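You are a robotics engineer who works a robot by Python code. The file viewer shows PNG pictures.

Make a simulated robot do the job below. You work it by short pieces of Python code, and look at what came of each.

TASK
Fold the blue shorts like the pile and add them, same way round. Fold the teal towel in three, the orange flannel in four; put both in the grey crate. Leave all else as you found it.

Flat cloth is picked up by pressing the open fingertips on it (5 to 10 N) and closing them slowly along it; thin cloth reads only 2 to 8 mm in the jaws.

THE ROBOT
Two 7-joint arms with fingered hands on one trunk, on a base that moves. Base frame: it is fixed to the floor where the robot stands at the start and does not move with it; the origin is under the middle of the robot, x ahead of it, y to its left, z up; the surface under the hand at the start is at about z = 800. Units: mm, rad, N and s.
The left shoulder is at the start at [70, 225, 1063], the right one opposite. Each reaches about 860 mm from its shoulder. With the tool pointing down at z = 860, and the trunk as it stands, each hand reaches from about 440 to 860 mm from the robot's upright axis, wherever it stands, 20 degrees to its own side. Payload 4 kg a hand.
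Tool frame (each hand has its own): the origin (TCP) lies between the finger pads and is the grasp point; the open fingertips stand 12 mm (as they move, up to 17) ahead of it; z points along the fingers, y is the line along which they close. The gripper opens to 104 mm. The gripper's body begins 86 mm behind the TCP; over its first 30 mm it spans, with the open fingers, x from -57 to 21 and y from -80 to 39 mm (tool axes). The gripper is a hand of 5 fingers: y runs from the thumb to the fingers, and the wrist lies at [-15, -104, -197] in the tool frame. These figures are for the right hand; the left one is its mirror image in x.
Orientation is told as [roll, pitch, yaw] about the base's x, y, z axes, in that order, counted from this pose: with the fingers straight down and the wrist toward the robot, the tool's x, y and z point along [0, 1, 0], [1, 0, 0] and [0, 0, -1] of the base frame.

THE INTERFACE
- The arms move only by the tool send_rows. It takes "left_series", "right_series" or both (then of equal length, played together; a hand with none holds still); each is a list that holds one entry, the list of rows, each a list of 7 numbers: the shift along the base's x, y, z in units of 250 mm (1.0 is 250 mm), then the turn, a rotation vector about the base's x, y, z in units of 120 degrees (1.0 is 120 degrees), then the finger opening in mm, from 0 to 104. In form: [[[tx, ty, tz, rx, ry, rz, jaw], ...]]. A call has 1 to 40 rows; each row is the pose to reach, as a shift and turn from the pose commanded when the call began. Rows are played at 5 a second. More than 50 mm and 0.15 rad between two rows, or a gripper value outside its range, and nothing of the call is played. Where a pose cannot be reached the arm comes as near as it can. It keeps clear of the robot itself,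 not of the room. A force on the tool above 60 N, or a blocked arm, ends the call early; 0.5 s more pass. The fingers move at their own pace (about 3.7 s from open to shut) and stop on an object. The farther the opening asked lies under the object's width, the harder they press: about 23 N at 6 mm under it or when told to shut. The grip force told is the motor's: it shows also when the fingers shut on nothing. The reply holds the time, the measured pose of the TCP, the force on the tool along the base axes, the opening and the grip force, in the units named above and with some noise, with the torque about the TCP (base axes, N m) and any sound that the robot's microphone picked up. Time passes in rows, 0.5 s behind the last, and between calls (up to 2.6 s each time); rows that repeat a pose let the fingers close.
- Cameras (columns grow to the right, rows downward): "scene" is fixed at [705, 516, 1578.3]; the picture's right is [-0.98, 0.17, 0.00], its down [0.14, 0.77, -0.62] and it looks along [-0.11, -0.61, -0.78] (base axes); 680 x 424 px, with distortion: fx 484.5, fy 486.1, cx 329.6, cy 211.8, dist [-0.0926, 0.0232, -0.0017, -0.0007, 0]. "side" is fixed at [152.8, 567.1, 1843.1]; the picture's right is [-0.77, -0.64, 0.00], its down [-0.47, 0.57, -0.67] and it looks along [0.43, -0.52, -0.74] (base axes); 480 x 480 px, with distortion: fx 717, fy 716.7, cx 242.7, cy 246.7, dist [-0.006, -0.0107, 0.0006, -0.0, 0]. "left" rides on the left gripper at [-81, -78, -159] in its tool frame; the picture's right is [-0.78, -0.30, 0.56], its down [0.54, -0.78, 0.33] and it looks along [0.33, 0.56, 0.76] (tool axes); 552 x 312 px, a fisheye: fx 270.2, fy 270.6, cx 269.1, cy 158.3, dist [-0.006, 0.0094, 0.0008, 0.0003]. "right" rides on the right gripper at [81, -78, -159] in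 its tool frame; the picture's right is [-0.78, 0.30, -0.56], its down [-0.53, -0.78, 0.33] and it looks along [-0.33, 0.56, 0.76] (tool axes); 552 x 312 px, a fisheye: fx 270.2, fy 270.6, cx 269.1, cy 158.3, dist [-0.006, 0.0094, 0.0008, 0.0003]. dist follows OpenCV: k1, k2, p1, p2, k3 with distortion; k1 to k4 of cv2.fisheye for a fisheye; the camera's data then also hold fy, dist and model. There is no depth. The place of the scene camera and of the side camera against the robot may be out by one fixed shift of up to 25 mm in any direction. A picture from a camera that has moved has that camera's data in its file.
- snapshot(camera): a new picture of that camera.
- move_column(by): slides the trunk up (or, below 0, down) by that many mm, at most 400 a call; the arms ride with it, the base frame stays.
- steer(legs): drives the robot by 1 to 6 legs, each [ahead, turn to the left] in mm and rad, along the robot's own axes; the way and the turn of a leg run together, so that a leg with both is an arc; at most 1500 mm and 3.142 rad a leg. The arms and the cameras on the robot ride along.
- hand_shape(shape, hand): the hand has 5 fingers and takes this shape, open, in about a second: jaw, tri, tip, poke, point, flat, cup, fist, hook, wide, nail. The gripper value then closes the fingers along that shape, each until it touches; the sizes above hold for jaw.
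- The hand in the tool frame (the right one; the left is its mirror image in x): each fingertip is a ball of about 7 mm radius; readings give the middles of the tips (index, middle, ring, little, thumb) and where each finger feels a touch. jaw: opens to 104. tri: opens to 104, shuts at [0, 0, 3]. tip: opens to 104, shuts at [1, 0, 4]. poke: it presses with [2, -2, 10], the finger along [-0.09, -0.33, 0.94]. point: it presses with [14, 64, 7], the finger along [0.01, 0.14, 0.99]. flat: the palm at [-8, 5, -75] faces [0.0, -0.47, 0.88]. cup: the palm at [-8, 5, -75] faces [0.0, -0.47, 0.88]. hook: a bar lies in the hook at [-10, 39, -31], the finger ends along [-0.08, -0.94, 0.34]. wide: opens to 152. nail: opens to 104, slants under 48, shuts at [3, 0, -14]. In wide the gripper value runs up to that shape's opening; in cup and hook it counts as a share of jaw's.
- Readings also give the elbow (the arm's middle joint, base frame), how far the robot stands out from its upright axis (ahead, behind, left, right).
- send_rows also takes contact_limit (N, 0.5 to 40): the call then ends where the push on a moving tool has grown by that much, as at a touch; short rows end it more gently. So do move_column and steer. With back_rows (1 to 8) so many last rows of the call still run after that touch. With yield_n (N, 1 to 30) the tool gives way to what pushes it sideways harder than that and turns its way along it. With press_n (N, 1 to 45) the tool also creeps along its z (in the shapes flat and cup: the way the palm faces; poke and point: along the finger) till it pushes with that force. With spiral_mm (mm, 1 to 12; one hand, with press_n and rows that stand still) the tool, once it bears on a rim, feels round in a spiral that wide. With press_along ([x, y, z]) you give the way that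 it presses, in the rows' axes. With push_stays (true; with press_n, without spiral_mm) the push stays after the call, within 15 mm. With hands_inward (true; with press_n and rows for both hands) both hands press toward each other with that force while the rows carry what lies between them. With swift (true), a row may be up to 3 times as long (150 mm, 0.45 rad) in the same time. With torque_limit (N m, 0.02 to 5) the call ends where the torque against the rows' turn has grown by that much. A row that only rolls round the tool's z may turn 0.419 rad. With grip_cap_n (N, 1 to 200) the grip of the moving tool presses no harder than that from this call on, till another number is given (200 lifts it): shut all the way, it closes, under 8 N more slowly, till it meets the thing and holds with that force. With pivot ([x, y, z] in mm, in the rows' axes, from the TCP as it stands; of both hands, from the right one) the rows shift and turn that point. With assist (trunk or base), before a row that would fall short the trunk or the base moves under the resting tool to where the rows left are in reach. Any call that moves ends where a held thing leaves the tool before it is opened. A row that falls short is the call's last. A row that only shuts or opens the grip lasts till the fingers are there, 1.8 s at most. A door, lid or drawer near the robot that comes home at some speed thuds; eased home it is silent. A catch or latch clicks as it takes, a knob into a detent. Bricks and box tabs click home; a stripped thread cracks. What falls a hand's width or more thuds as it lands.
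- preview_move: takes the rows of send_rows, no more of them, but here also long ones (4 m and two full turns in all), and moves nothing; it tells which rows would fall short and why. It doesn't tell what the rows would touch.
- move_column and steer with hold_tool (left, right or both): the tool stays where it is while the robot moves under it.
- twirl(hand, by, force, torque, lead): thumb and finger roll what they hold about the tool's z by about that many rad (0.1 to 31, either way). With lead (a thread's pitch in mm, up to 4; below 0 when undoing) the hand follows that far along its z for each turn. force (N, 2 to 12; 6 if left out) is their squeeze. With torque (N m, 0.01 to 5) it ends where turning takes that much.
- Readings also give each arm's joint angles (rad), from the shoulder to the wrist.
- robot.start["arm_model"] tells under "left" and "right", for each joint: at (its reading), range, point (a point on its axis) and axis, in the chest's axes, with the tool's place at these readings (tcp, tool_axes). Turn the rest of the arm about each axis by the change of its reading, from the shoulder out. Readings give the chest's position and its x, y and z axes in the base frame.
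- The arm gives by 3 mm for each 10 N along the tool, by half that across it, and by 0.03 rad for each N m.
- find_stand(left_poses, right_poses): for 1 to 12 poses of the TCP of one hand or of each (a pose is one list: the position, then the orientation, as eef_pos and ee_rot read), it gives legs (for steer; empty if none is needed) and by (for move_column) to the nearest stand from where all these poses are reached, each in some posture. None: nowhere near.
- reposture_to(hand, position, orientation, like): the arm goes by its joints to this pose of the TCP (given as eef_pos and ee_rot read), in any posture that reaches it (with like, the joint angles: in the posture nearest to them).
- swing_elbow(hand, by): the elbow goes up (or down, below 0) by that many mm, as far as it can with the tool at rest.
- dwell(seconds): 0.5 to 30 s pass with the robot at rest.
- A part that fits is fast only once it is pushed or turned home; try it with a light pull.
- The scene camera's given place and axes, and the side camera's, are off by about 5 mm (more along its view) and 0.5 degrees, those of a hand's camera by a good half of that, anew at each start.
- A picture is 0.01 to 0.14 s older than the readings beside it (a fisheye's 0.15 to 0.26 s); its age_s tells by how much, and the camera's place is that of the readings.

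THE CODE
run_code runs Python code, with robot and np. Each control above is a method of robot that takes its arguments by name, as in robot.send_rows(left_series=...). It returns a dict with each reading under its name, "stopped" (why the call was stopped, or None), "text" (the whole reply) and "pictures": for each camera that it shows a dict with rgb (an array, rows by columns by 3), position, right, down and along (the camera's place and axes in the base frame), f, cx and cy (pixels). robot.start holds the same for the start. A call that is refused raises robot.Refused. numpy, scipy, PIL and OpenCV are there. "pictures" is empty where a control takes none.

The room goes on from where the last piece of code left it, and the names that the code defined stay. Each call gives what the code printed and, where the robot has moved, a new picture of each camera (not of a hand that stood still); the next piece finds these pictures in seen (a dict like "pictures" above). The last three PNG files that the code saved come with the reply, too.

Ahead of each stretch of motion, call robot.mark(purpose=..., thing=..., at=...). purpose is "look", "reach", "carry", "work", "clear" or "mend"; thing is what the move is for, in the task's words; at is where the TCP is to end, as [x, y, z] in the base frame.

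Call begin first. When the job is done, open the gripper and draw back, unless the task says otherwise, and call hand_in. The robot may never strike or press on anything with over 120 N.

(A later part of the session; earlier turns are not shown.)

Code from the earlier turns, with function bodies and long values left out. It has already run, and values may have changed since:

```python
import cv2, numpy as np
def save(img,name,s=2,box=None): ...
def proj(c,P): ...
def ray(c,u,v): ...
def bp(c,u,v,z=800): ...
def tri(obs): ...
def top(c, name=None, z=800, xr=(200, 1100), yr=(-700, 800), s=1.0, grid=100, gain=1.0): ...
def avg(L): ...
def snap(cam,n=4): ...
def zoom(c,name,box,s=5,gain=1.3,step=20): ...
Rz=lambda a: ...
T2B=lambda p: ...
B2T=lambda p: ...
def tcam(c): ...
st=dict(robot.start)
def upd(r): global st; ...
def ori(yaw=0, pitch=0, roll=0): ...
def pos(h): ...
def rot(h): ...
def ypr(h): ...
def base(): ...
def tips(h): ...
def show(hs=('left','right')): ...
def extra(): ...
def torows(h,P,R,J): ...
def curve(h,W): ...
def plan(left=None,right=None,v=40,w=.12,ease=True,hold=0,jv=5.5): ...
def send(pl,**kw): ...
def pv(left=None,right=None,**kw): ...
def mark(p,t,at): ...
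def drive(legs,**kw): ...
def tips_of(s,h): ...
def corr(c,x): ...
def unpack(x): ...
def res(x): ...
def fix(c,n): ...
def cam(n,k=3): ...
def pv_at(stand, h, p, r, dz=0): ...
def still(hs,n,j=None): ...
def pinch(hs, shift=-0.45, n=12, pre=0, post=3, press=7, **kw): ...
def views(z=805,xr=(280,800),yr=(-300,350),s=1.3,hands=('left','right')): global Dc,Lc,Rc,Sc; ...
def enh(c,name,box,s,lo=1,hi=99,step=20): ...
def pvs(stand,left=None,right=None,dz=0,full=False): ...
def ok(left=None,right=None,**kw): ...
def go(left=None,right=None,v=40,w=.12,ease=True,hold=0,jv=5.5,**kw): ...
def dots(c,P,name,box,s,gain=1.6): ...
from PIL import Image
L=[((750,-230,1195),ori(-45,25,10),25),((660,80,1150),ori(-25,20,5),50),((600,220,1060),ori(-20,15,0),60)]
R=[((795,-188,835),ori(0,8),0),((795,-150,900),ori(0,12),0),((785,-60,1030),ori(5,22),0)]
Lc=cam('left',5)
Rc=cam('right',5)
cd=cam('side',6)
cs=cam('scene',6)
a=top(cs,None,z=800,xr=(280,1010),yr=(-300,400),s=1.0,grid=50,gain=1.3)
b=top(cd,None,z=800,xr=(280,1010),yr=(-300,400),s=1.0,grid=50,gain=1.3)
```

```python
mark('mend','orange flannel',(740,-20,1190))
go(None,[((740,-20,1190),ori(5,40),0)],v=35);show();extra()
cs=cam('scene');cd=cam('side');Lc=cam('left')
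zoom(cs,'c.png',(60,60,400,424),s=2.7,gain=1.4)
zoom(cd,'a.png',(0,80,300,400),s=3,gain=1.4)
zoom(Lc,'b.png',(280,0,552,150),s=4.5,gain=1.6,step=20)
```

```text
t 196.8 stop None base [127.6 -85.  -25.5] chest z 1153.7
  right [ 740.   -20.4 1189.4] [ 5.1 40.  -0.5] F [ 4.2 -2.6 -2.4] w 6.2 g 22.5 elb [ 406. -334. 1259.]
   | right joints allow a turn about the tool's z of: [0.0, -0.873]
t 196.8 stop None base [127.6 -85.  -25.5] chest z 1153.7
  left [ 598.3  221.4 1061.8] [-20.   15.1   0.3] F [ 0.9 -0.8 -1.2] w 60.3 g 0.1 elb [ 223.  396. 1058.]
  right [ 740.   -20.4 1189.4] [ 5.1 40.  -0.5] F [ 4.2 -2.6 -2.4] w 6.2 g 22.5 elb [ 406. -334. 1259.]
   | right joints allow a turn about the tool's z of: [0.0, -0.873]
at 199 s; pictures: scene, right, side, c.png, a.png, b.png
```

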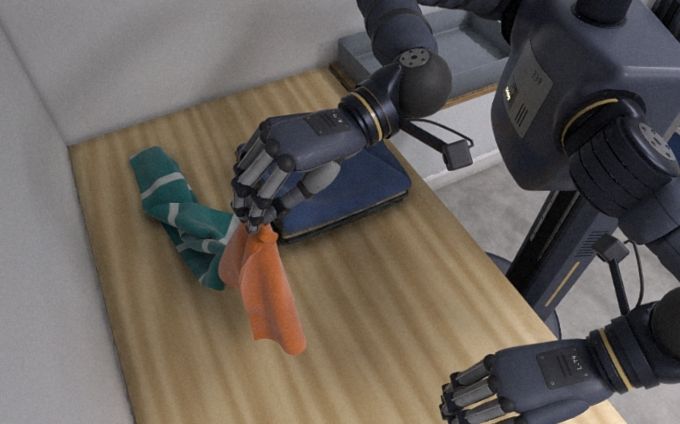

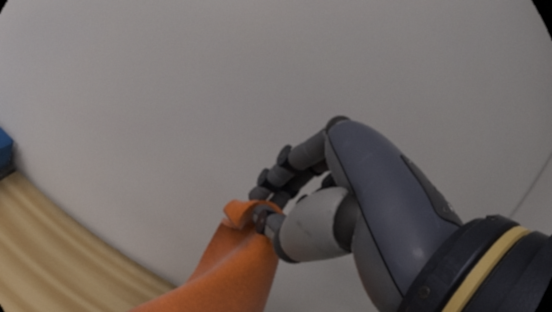

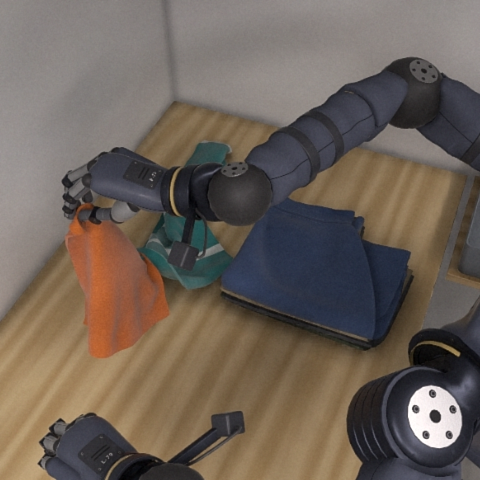

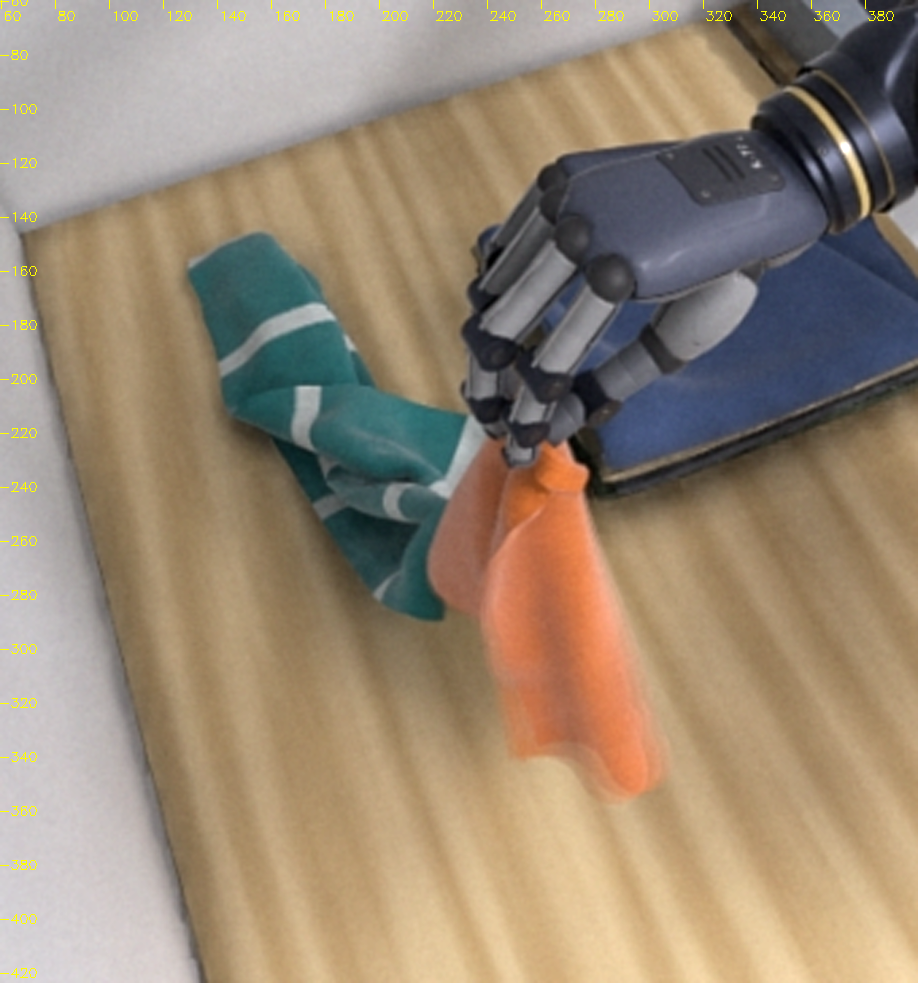

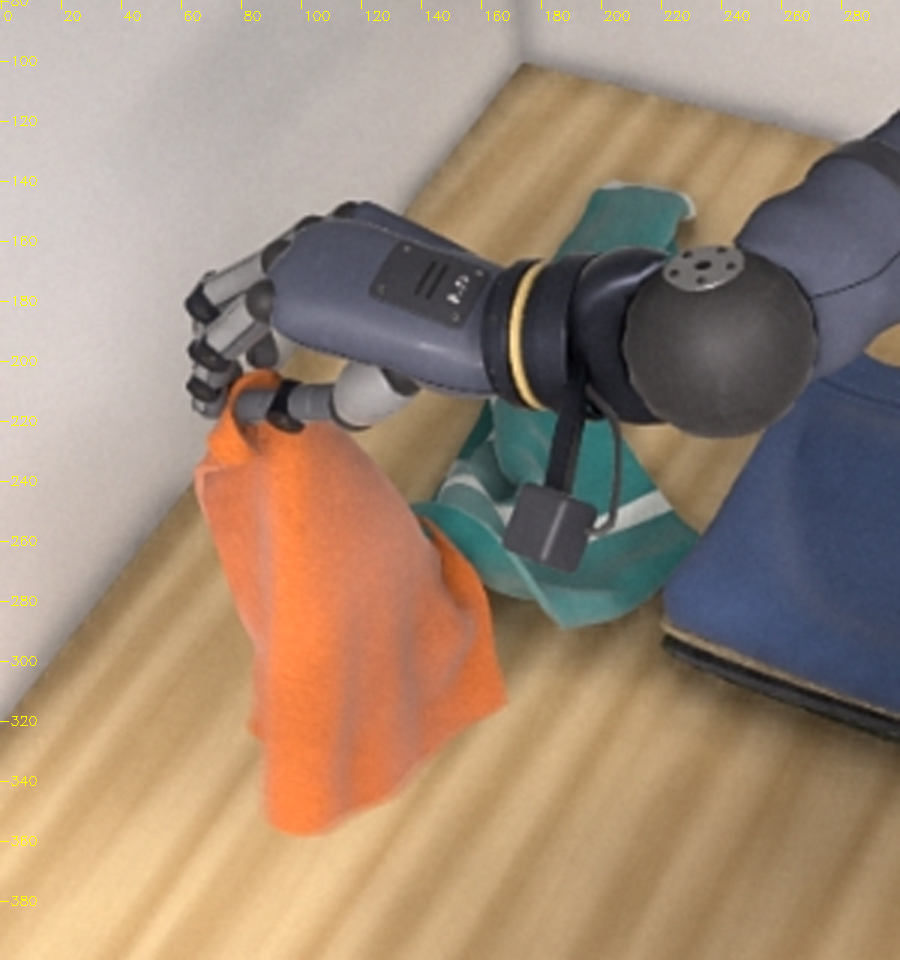

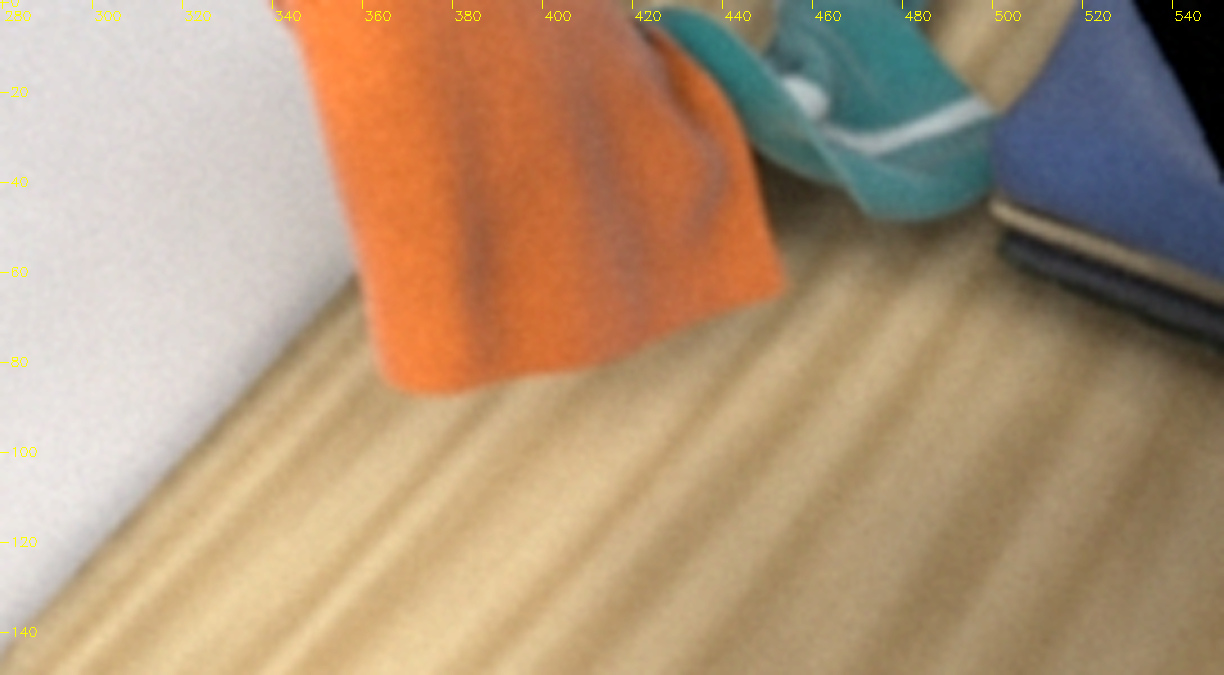

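```python
cs=cam('scene',4);cd=cam('side',4);Lc=cam('left',4)
print('snag',tri([(cd,141,253),(Lc,423,6)]))
print('towel tip',tri([(cd,187,289),(Lc,473,47)]))
print('flannel corner',tri([(cd,168.5,314),(Lc,454,63.5)]))
a=top(cs,None,z=810,xr=(560,1000),yr=(-700,60),s=1.5,grid=50,gain=1.5);b=top(cd,None,z=810,xr=(560,1000),yr=(-700,60),s=1.5,grid=50,gain=1.5)
Image.fromarray(np.vstack([a,b])).save('a.png')
zoom(cd,'b.png',(50,190,250,370),s=5,gain=1.4)
print(st['text'] if 'text' in st else st.keys())
```

```text
snag (array([ 764.7469728 , -169.07763678,  948.42868702]), [1.1453316904883417, 1.1453316904883584])
towel tip (array([ 704.19186214, -206.28839796,  839.29099707]), [0.16424258546054005, 0.16424258546077003])
flannel corner (array([ 701.91798651, -128.38154183,  861.7751021 ]), [1.878617385885985, 1.8786173858859747])
clock: 196.8
left_eef_pos: [507.4, 386.6, 1061.8]
left_ee_rot: [0.005, -0.264, -0.052]
left_wrist_force: [1.1, -0.5, -1.2]
left_torque: [0.16, 0.1, 0.18]
left_gripper_width: 60.3
left_gripper_force: 0.1
left_shape: jaw
left_fingertips: [[-5.6, 36.0, 4.7], [11.2, 36.3, 4.4], [27.8, 36.7, 0.4], [41.6, 39.6, -12.3], [-0.2, -37.4, 2.3]]
left_joint angles: [2.047, 2.334, -1.445, 2.384, 1.553, -1.232, 0.141]
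left_elbow: [97.0, 444.0, 1058.0]
right_eef_pos: [713.6, 196.8, 1189.4]
right_ee_rot: [-0.009, -0.698, 0.386]
right_wrist_force: [4.8, -1.2, -2.4]
right_torque: [0.32, 0.18, 0.41]
right_gripper_width: 6.2
right_gripper_force: 22.5
right_shape: jaw
right_fingertips: [[6.4, 12.8, 5.0], [-10.1, 13.7, 4.2], [-28.1, 6.0, 0.7], [-43.0, 7.4, -12.0], [-1.2, -1.1, 1.1]]
right_joint angles: [1.916, -0.316, -1.518, 1.318, 0.593, -1.14, 1.428]
right_elbow: [486.0, -201.0, 1259.0]
right joints allow a turn about the tool's z of: [0.0, -0.873]
trunk travel left (down, up): [-649.0, 291.0]
robot x, y, heading: [146.9, -44.0, -0.149]
stands out: [560.0, 270.0, 540.0, 310.0]
chest position: [146.1, -46.0, 1153.7]
chest axes: [[0.9892, -0.1467, 0.0], [0.1467, 0.9892, -0.0004], [0.0, 0.0004, 1.0]]
at 200 s; pictures: a.png, b.png
```

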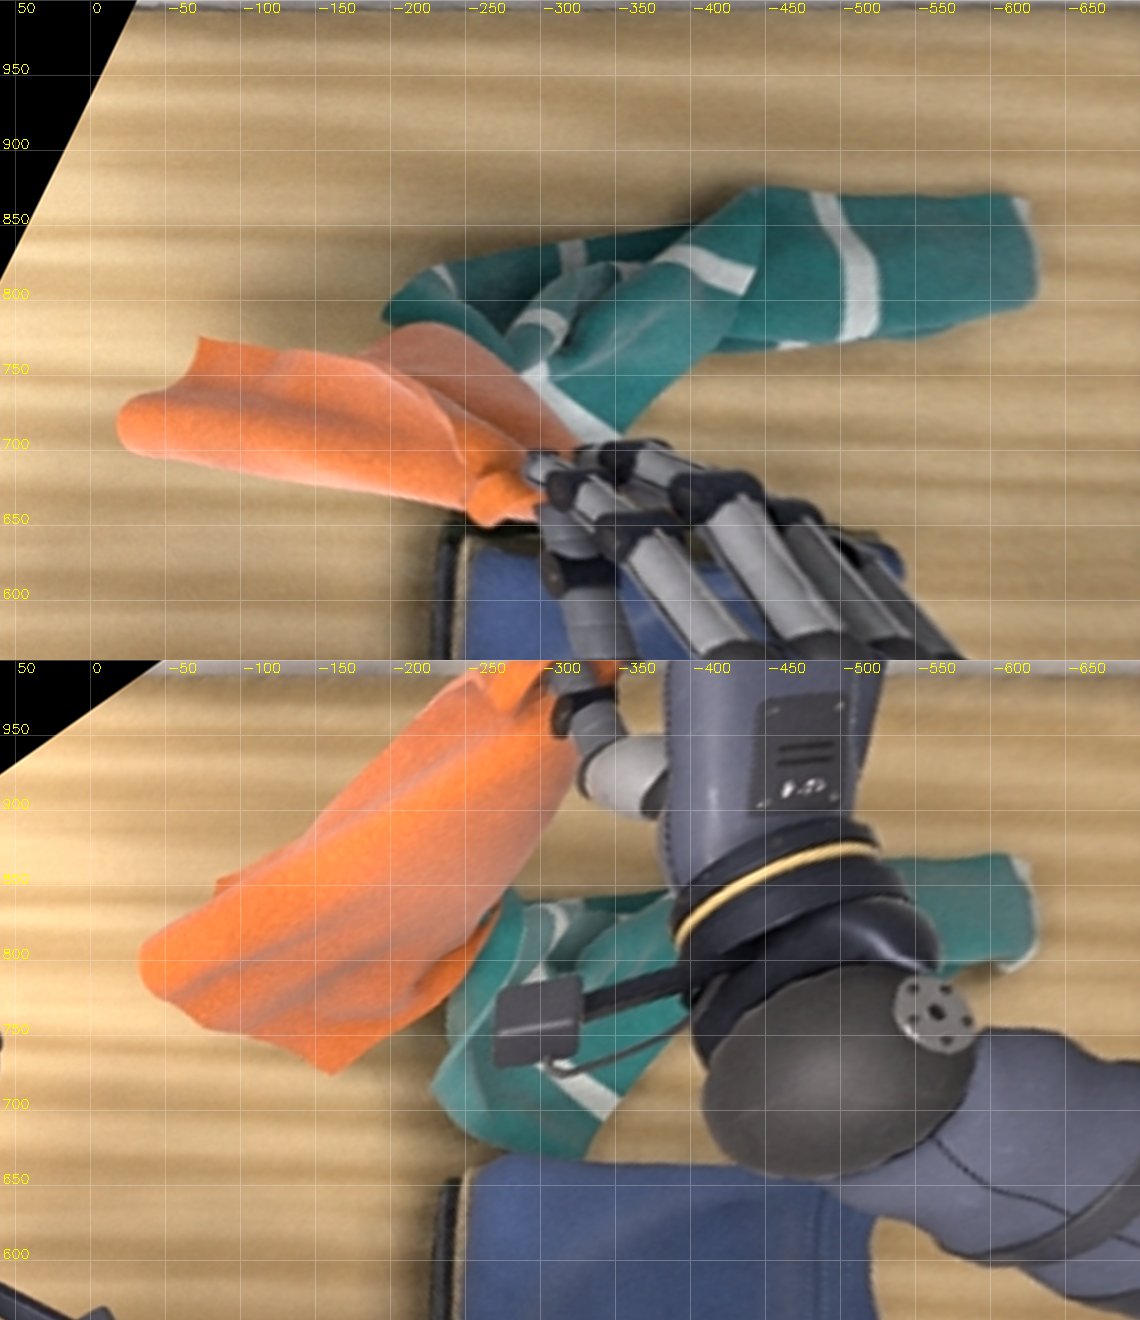

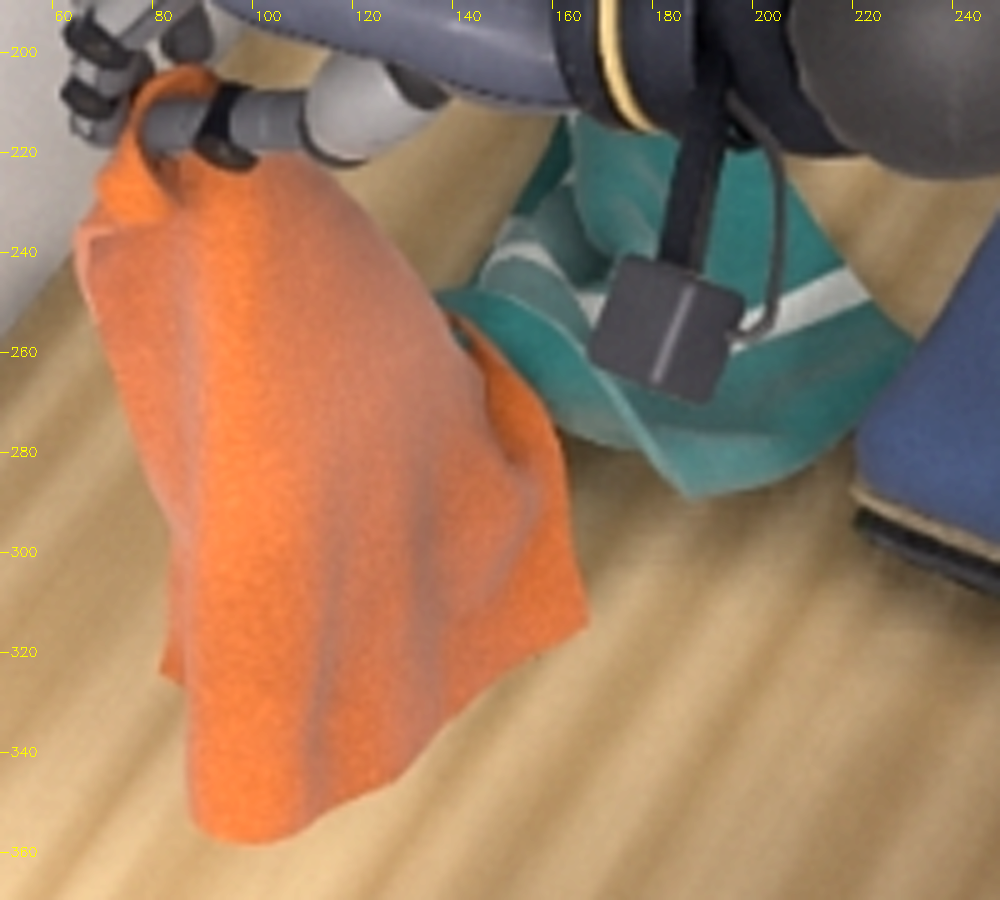

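```python
for S in ((70,-72,0),(40,-60,5),(70,-72,10)):
    pvs(S,right=[((600,-60,1000),ori(50,15)),((500,-100,830),ori(80,0)),((500,-100,813),ori(100,0))],left=[((700,50,1050),ori(-25,10)),((830,-240,900),ori(-35,5)),((830,-240,815),ori(-35,5))])
    pvs(S,right=[((500,-100,830),ori(80,0)),((500,-100,813),ori(90,0)),((500,-100,813),ori(90,0))],left=[((820,-50,900),ori(5,40)),((800,150,900),ori(40,55)),((885,225,900),ori(40,55))])
```

```text
(70, -72, 0) 0 left hand would fall short: row 2, 3 (row 2: the arm is stretched; short by 47.0 mm and 0.017 rad; no clear posture reaches the last pose from here; it does with the base 100.0 mm ahead and 0.0 to the left and the trunk moved by -150.0; with assist the robot looks for a place from which the rows are in reach)
(70, -72, 0) 0 left hand would fall short: row 1 (row 1: joint 4 at its end (1 is at the shoulder); short by 584.0 mm and 0.384 rad; another posture of the arm reaches the last pose; with assist the robot looks for a place from which the rows are in reach)
(40, -60, 5) 0 left hand would fall short: row 2, 3 (row 2: the arm is stretched; short by 118.0 mm and 0.07 rad; no clear posture reaches the last pose from here; it does with the base 200.0 mm ahead and 0.0 to the left; with assist the robot looks for a place from which the rows are in reach)
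(40, -60, 5) 0 left hand would fall short: row 1, 3 (row 1: joint 4 at its end (1 is at the shoulder); short by 664.0 mm and 0.401 rad; the last pose is in reach with the trunk moved by -100.0 mm; with assist the robot looks for a place from which the rows are in reach)
(70, -72, 10) 0 left hand would fall short: row 2, 3 (row 2: the arm is stretched; short by 107.0 mm and 0.07 rad; no clear posture reaches the last pose from here; it does with the base 200.0 mm ahead and 0.0 to the left and the trunk moved by -150.0; with assist the robot looks for a place from which the rows are in reach)
(70, -72, 10) 0 left hand would fall short: row 1, 2, 3 (row 1: joint 4 at its end (1 is at the shoulder); short by 687.0 mm and 0.436 rad; the last pose is in reach with the trunk moved by -50.0 mm; with assist the robot looks for a place from which the rows are in reach)
at 200 s; pictures: scene, side
```

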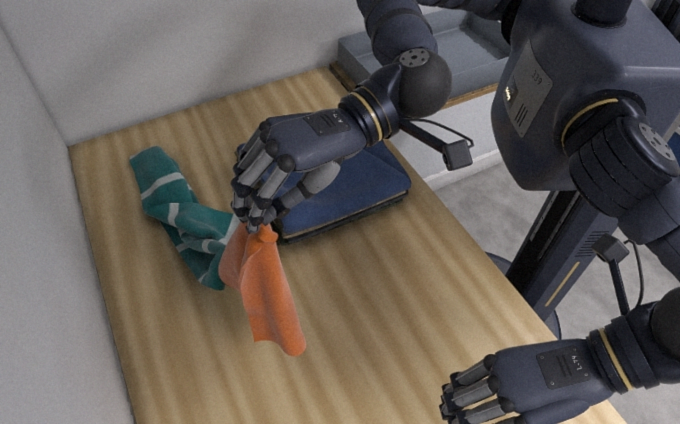

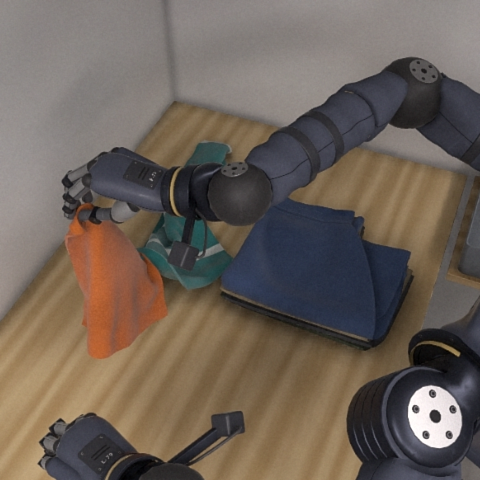

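```python
S=(128,-85,0)
pvs(S,right=[((620,0,1000),ori(50,15)),((530,-110,830),ori(80,0)),((530,-110,813),ori(100,0))])
mark('mend','teal towel and orange flannel',(660,225,1190))
drive([[0,np.radians(24.5)]])
cs=cam('scene');cd=cam('side')
a=top(cs,None,z=810,xr=(480,1000),yr=(-450,300),s=1.3,grid=50,gain=1.5);b=top(cd,None,z=810,xr=(480,1000),yr=(-450,300),s=1.3,grid=50,gain=1.5)
Image.fromarray(np.vstack([a,b])).save('a.png')
```

```text
(128, -85, 0) 0 every row is in reach
t 202.2 stop None base [124.2 -85.1  -1.1] chest z 1153.7
  left [ 429.2  388.1 1061.3] [ 4.4 15.1  0.3] F [0.1 0.5 0.6] w 60.3 g 0.1 elb [  13.  392. 1058.]
  right [ 658.4  226.7 1189.1] [29.4 40.  -0.4] F [ 3.9 -0.5 -2.2] w 5.9 g 23.1 elb [ 484. -197. 1258.]
at 204 s; pictures: scene, right, left, side, a.png
```

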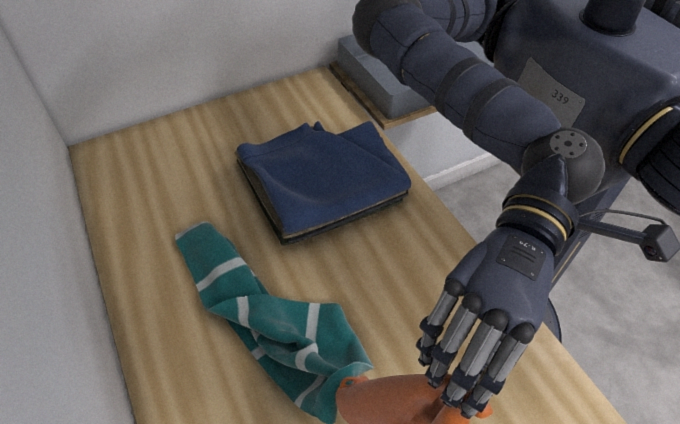

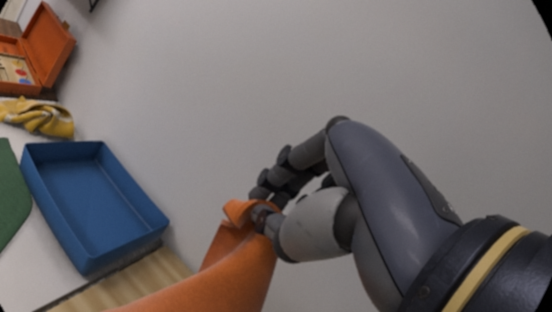

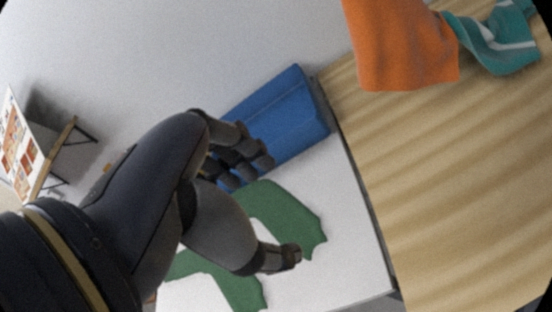

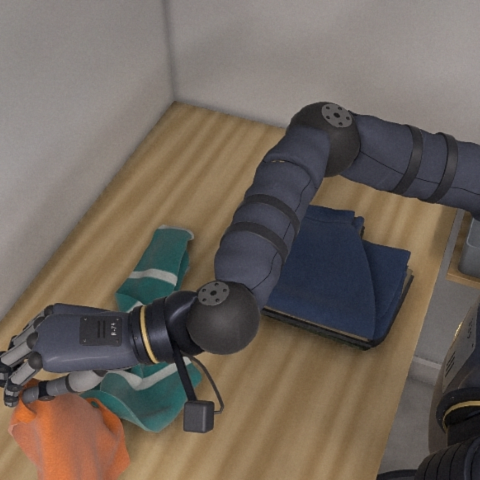

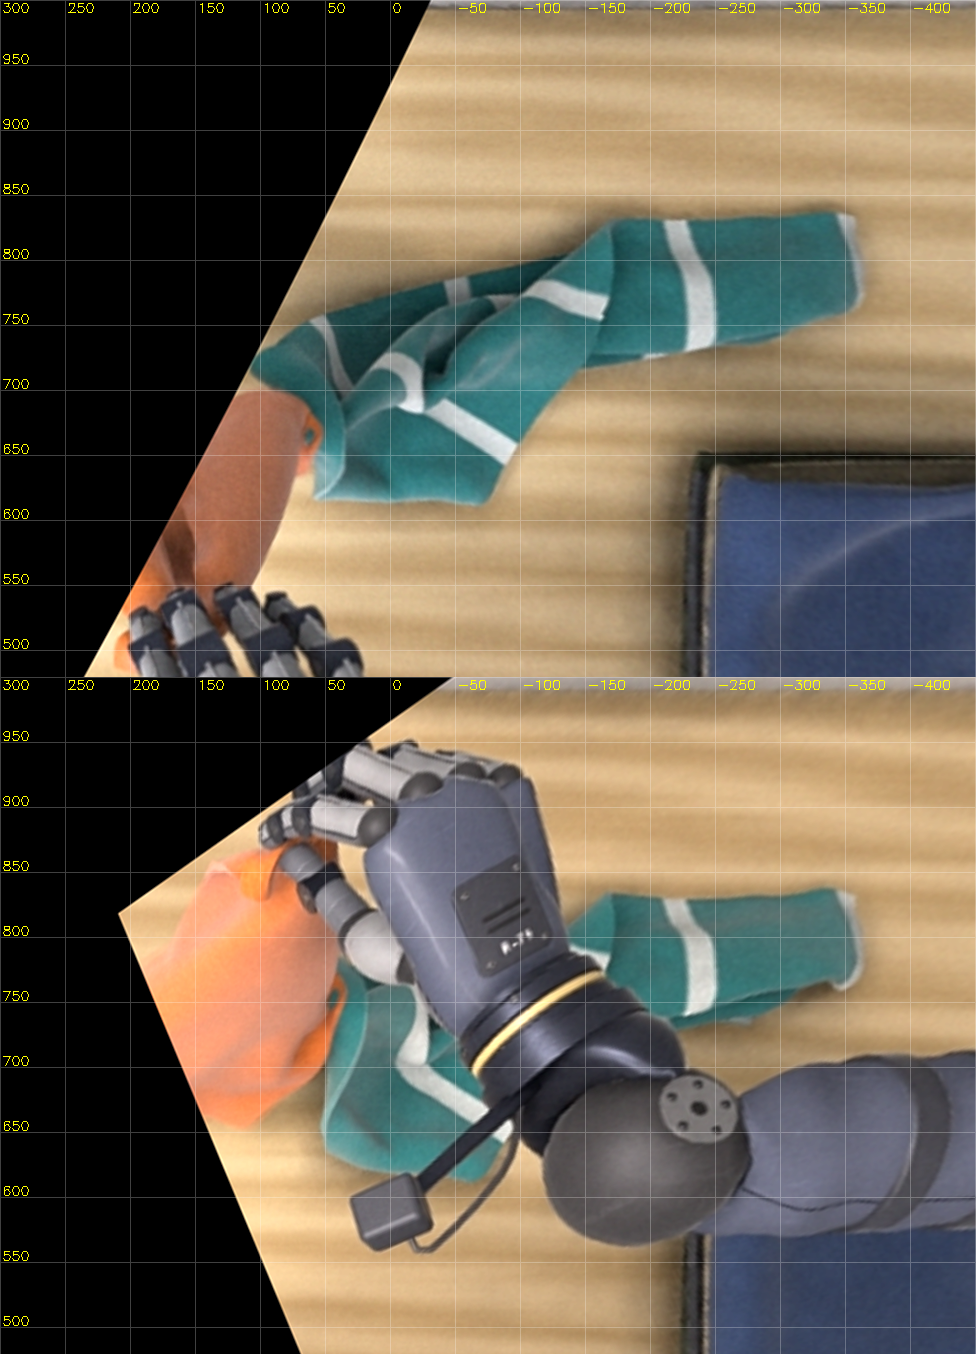

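```python
cs=cam('scene',8);cd=cam('side',8);Lc=cam('left',8)
zoom(cs,'a.png',(300,350,400,424),s=11,gain=1.7,step=10)
zoom(cd,'b.png',(60,370,160,460),s=10,gain=1.5,step=10)
zoom(Lc,'c.png',(400,0,500,70),s=11,gain=1.6,step=10)
```

```text
at 207 s; pictures: a.png, b.png, c.png
```

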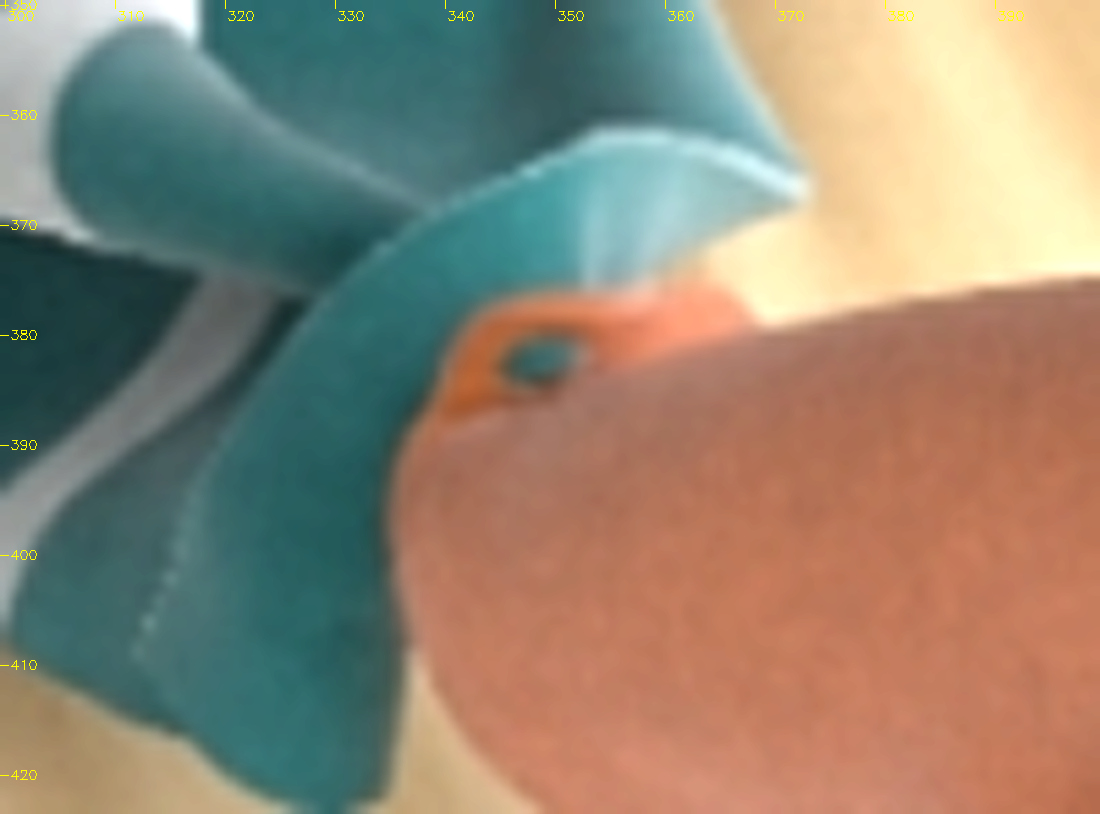

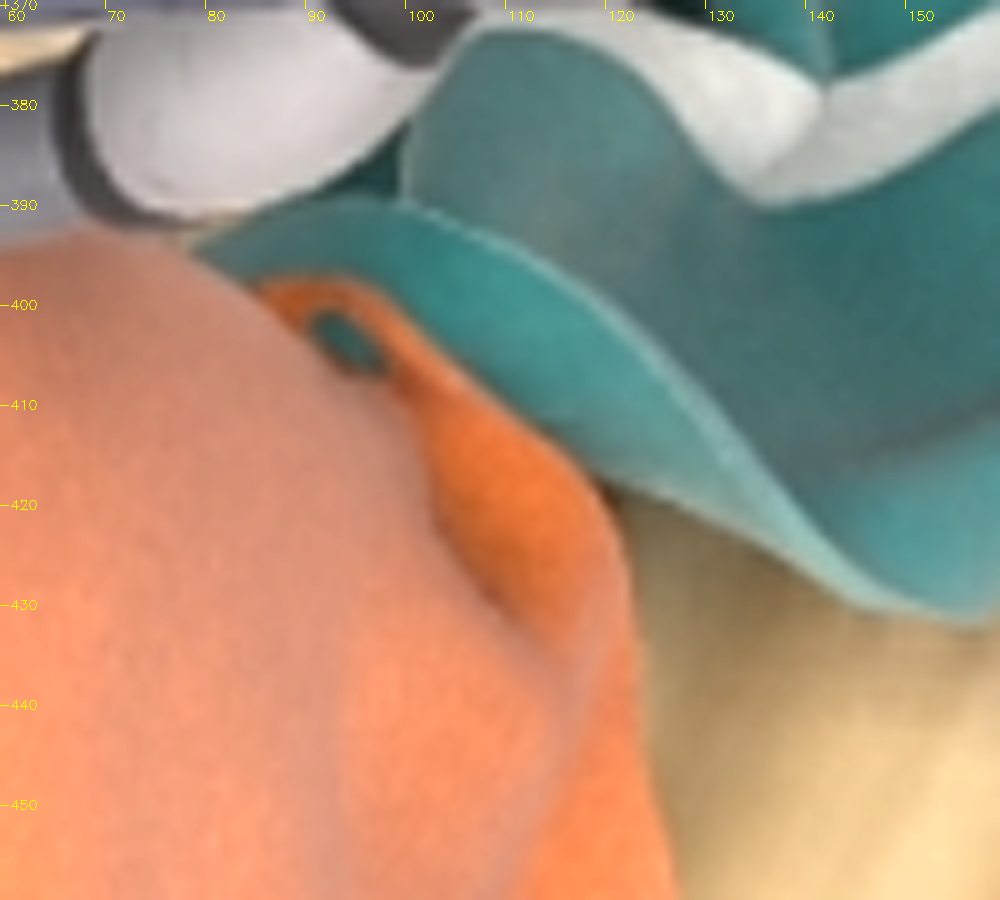

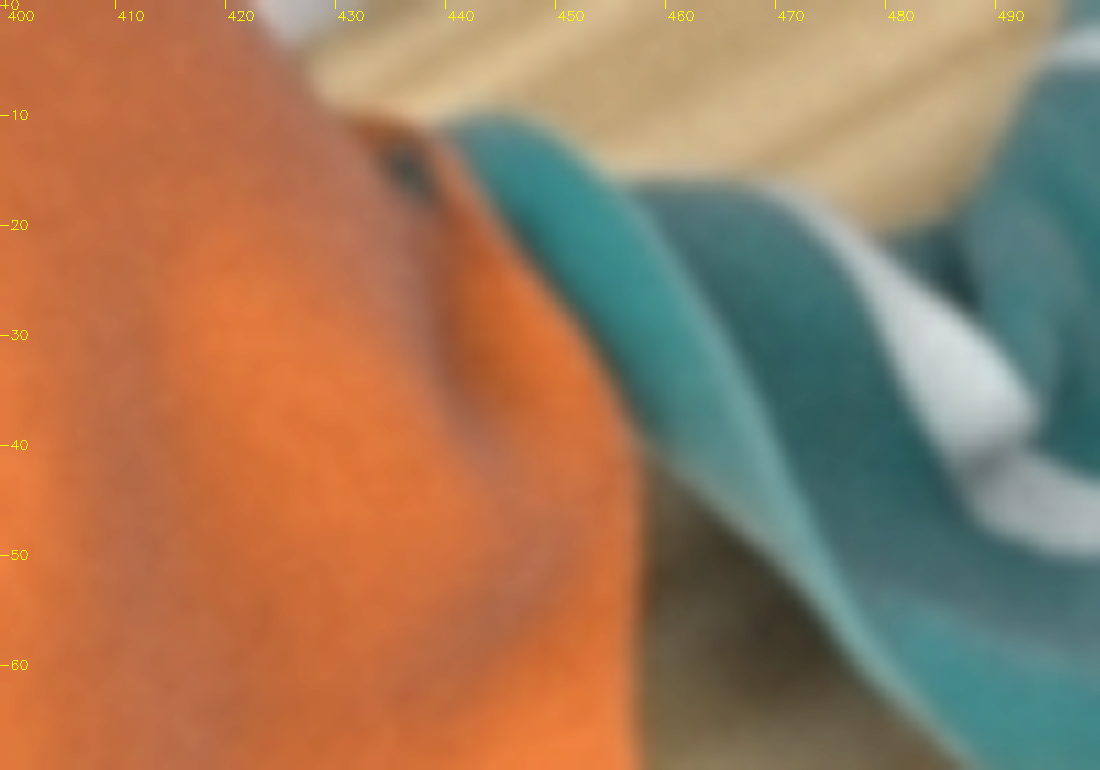

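```python
print(tri([(cs,349,382),(cd,94.5,404),(Lc,436.5,15)]))
R=[((600,110,1090),ori(50,25),0),((530,-30,920),ori(80,6),0),((505,-90,830),ori(98,0),0)]
L=[((470,375,1060),ori(5,15),65),((600,310,1040),ori(10,12),72),((720,230,990),ori(15,8),80)]
mark('mend','orange flannel',(505,-90,830))
go(L,R,v=42);show();extra()
cs=cam('scene');cd=cam('side');Lc=cam('left');Rc=cam('right')
Image.fromarray(np.vstack([np.hstack([top(c,None,z=810,xr=(430,900),yr=(-200,300),s=1.4,grid=50,gain=1.5) for c in cc]) for cc in ((cs,cd),(Lc,Rc))])).save('a.png')
```

```text
(array([692.05975489, 105.18045342, 949.39519963]), [1.7920044819171834, 0.6461756546359032, 2.195579044516024])
t 210.7 stop None base [124.2 -85.1  -1.2] chest z 1153.2
  left [719.5 230.2 989.9] [15.   8.1 -0.1] F [ 0.4 -0.3  0.7] w 82.1 g 0.0 elb [ 362.  423. 1185.]
  right [503.7 -89.5 829.7] [98.1 -0.   0.2] F [ 1.6  0.4 -0.4] w 5.7 g 22.7 elb [ 482. -471. 1151.]
   | left joints allow a turn about the tool's z of: [3.665, -2.094]
   | right joints allow a turn about the tool's z of: [0.0, -2.967]
t 210.7 stop None base [124.2 -85.1  -1.2] chest z 1153.2
  left [719.5 230.2 989.9] [15.   8.1 -0.1] F [ 0.4 -0.3  0.7] w 82.1 g 0.0 elb [ 362.  423. 1185.]
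  right [503.7 -89.5 829.7] [98.1 -0.   0.2] F [ 1.6  0.4 -0.4] w 5.7 g 22.7 elb [ 482. -471. 1151.]
   | left joints allow a turn about the tool's z of: [3.665, -2.094]
   | right joints allow a turn about the tool's z of: [0.0, -2.967]
at 211 s; pictures: scene, right, left, side, a.png
```

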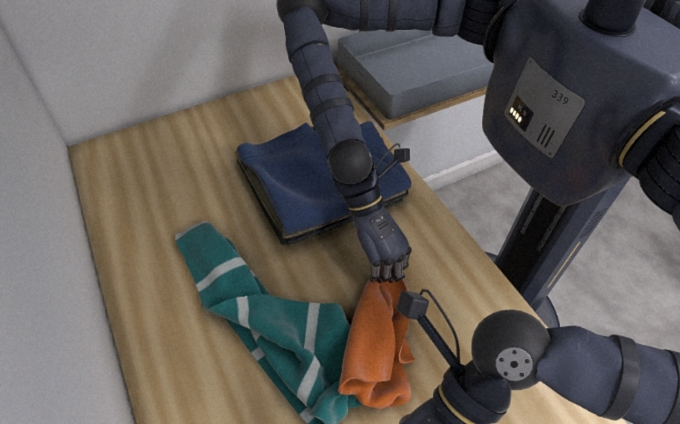

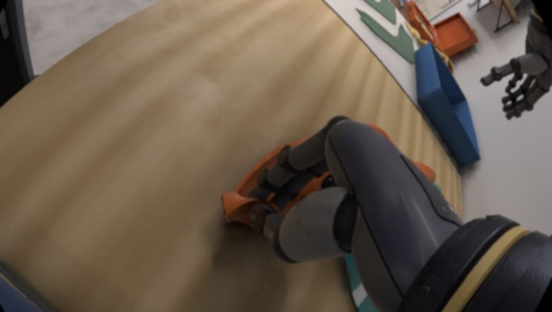

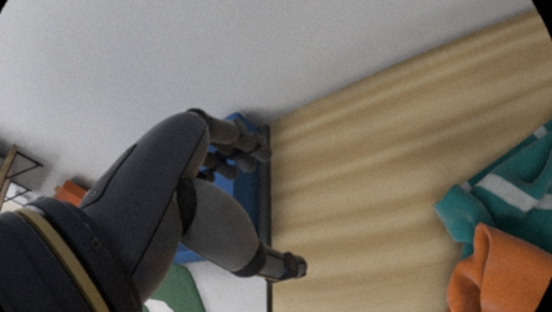

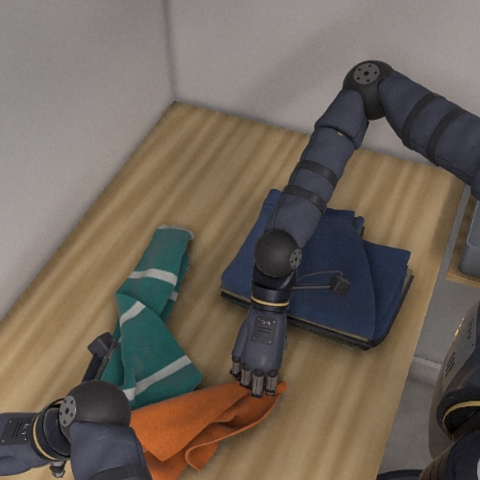

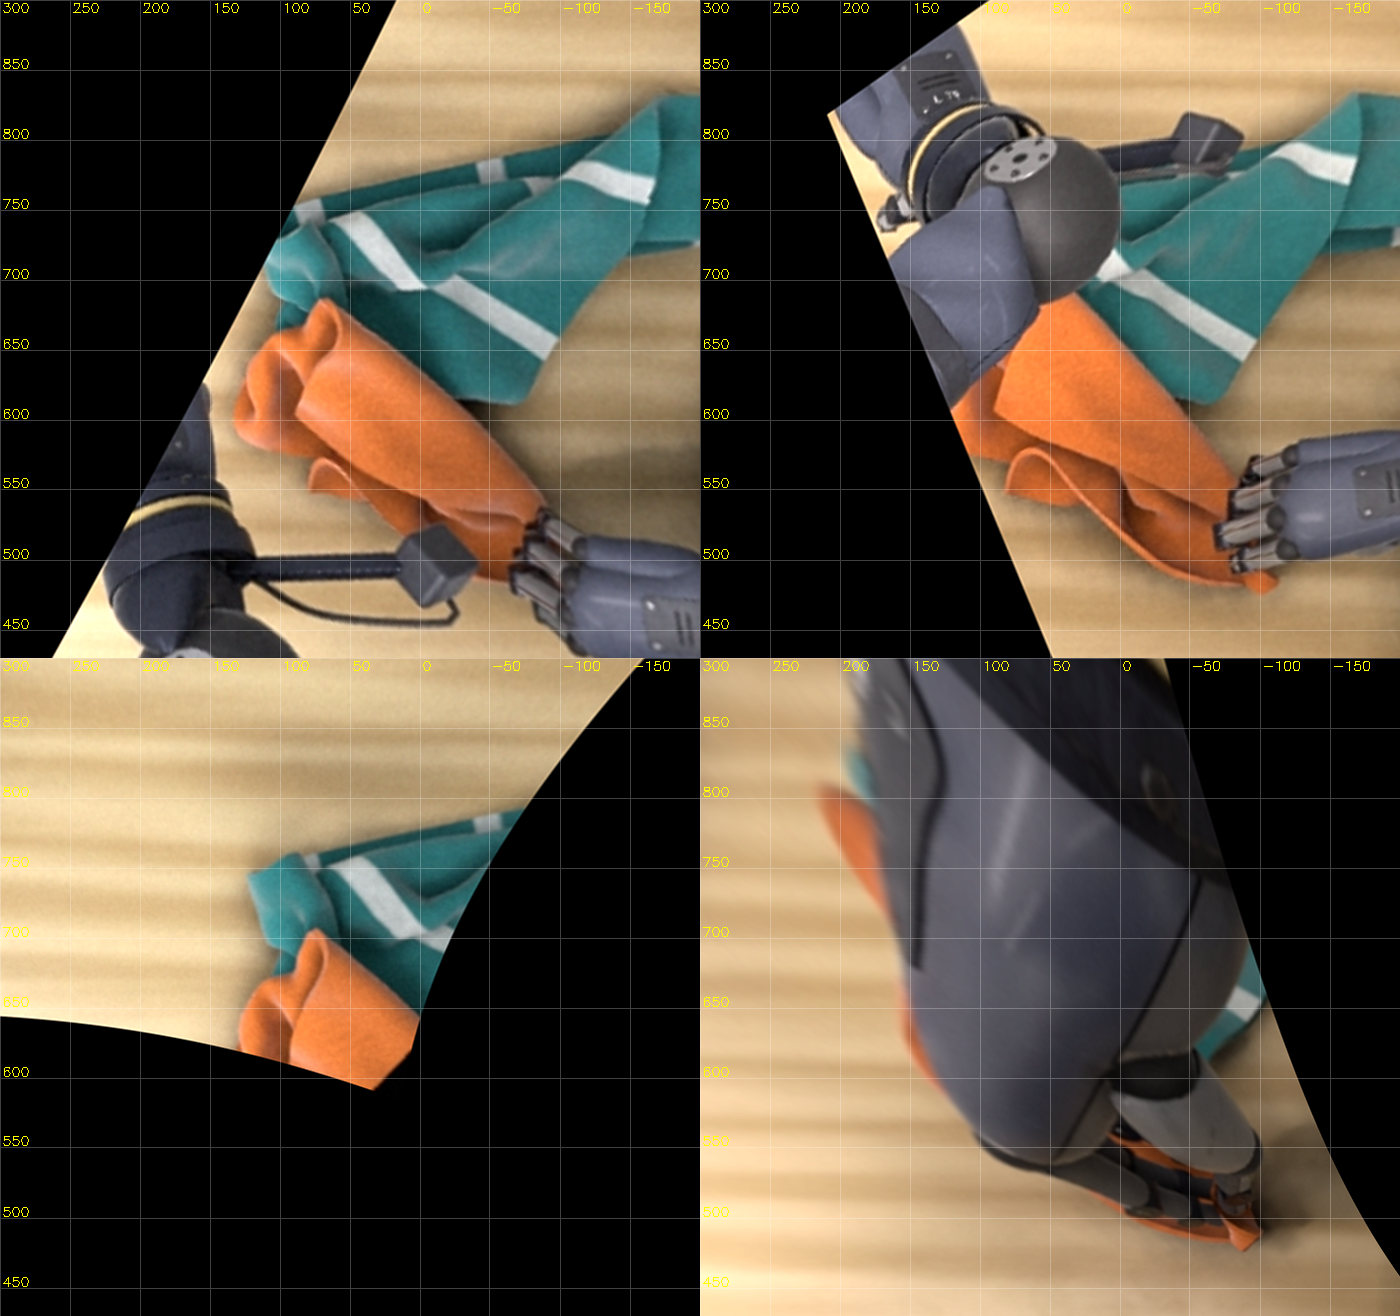

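```python
mark('reach','teal towel',(746,25,815))
L=[((742,70,915),ori(-8,3),84),((746,25,850),ori(-15,0),84),((746,25,822),ori(-15,0),84)]
R=[((504,-90,826),ori(98,0),0),((504,-90,821),ori(98,0),0),((504,-90,817),ori(98,0),0)]
go(L,R,v=35);show();extra()
Lc=cam('left');cs=cam('scene')
zoom(Lc,'a.png',(150,80,480,312),s=3.5,gain=1.6,step=40)
print(tips('left').round(0))
```

```text
t 213.3 stop None base [124.2 -85.1  -1.2] chest z 1154.0
  left [746.   24.4 821.8] [-15.   -0.2   0.3] F [ 1.  -0.3  1.2] w 86.0 g 0.1 elb [ 482.  305. 1122.]
  right [504.7 -90.2 818. ] [98.1 -0.2 -0.2] F [ 0.2 -0.4  2. ] w 5.7 g 23.3 elb [ 484. -468. 1148.]
   | left joints allow a turn about the tool's z of: [0.349, -2.443]
   | right joints allow a turn about the tool's z of: [0.0, -2.967]
t 213.3 stop None base [124.2 -85.1  -1.2] chest z 1154.0
  left [746.   24.4 821.8] [-15.   -0.2   0.3] F [ 1.  -0.3  1.2] w 86.0 g 0.1 elb [ 482.  305. 1122.]
  right [504.7 -90.2 818. ] [98.1 -0.2 -0.2] F [ 0.2 -0.4  2. ] w 5.7 g 23.3 elb [ 484. -468. 1148.]
   | left joints allow a turn about the tool's z of: [0.349, -2.443]
   | right joints allow a turn about the tool's z of: [0.0, -2.967]
[[792.   6. 816.]
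 [796.  23. 818.]
 [800.  39. 820.]
 [803.  52. 836.]
 [698.  38. 819.]]
at 213 s; pictures: scene, right, left, side, a.png
```

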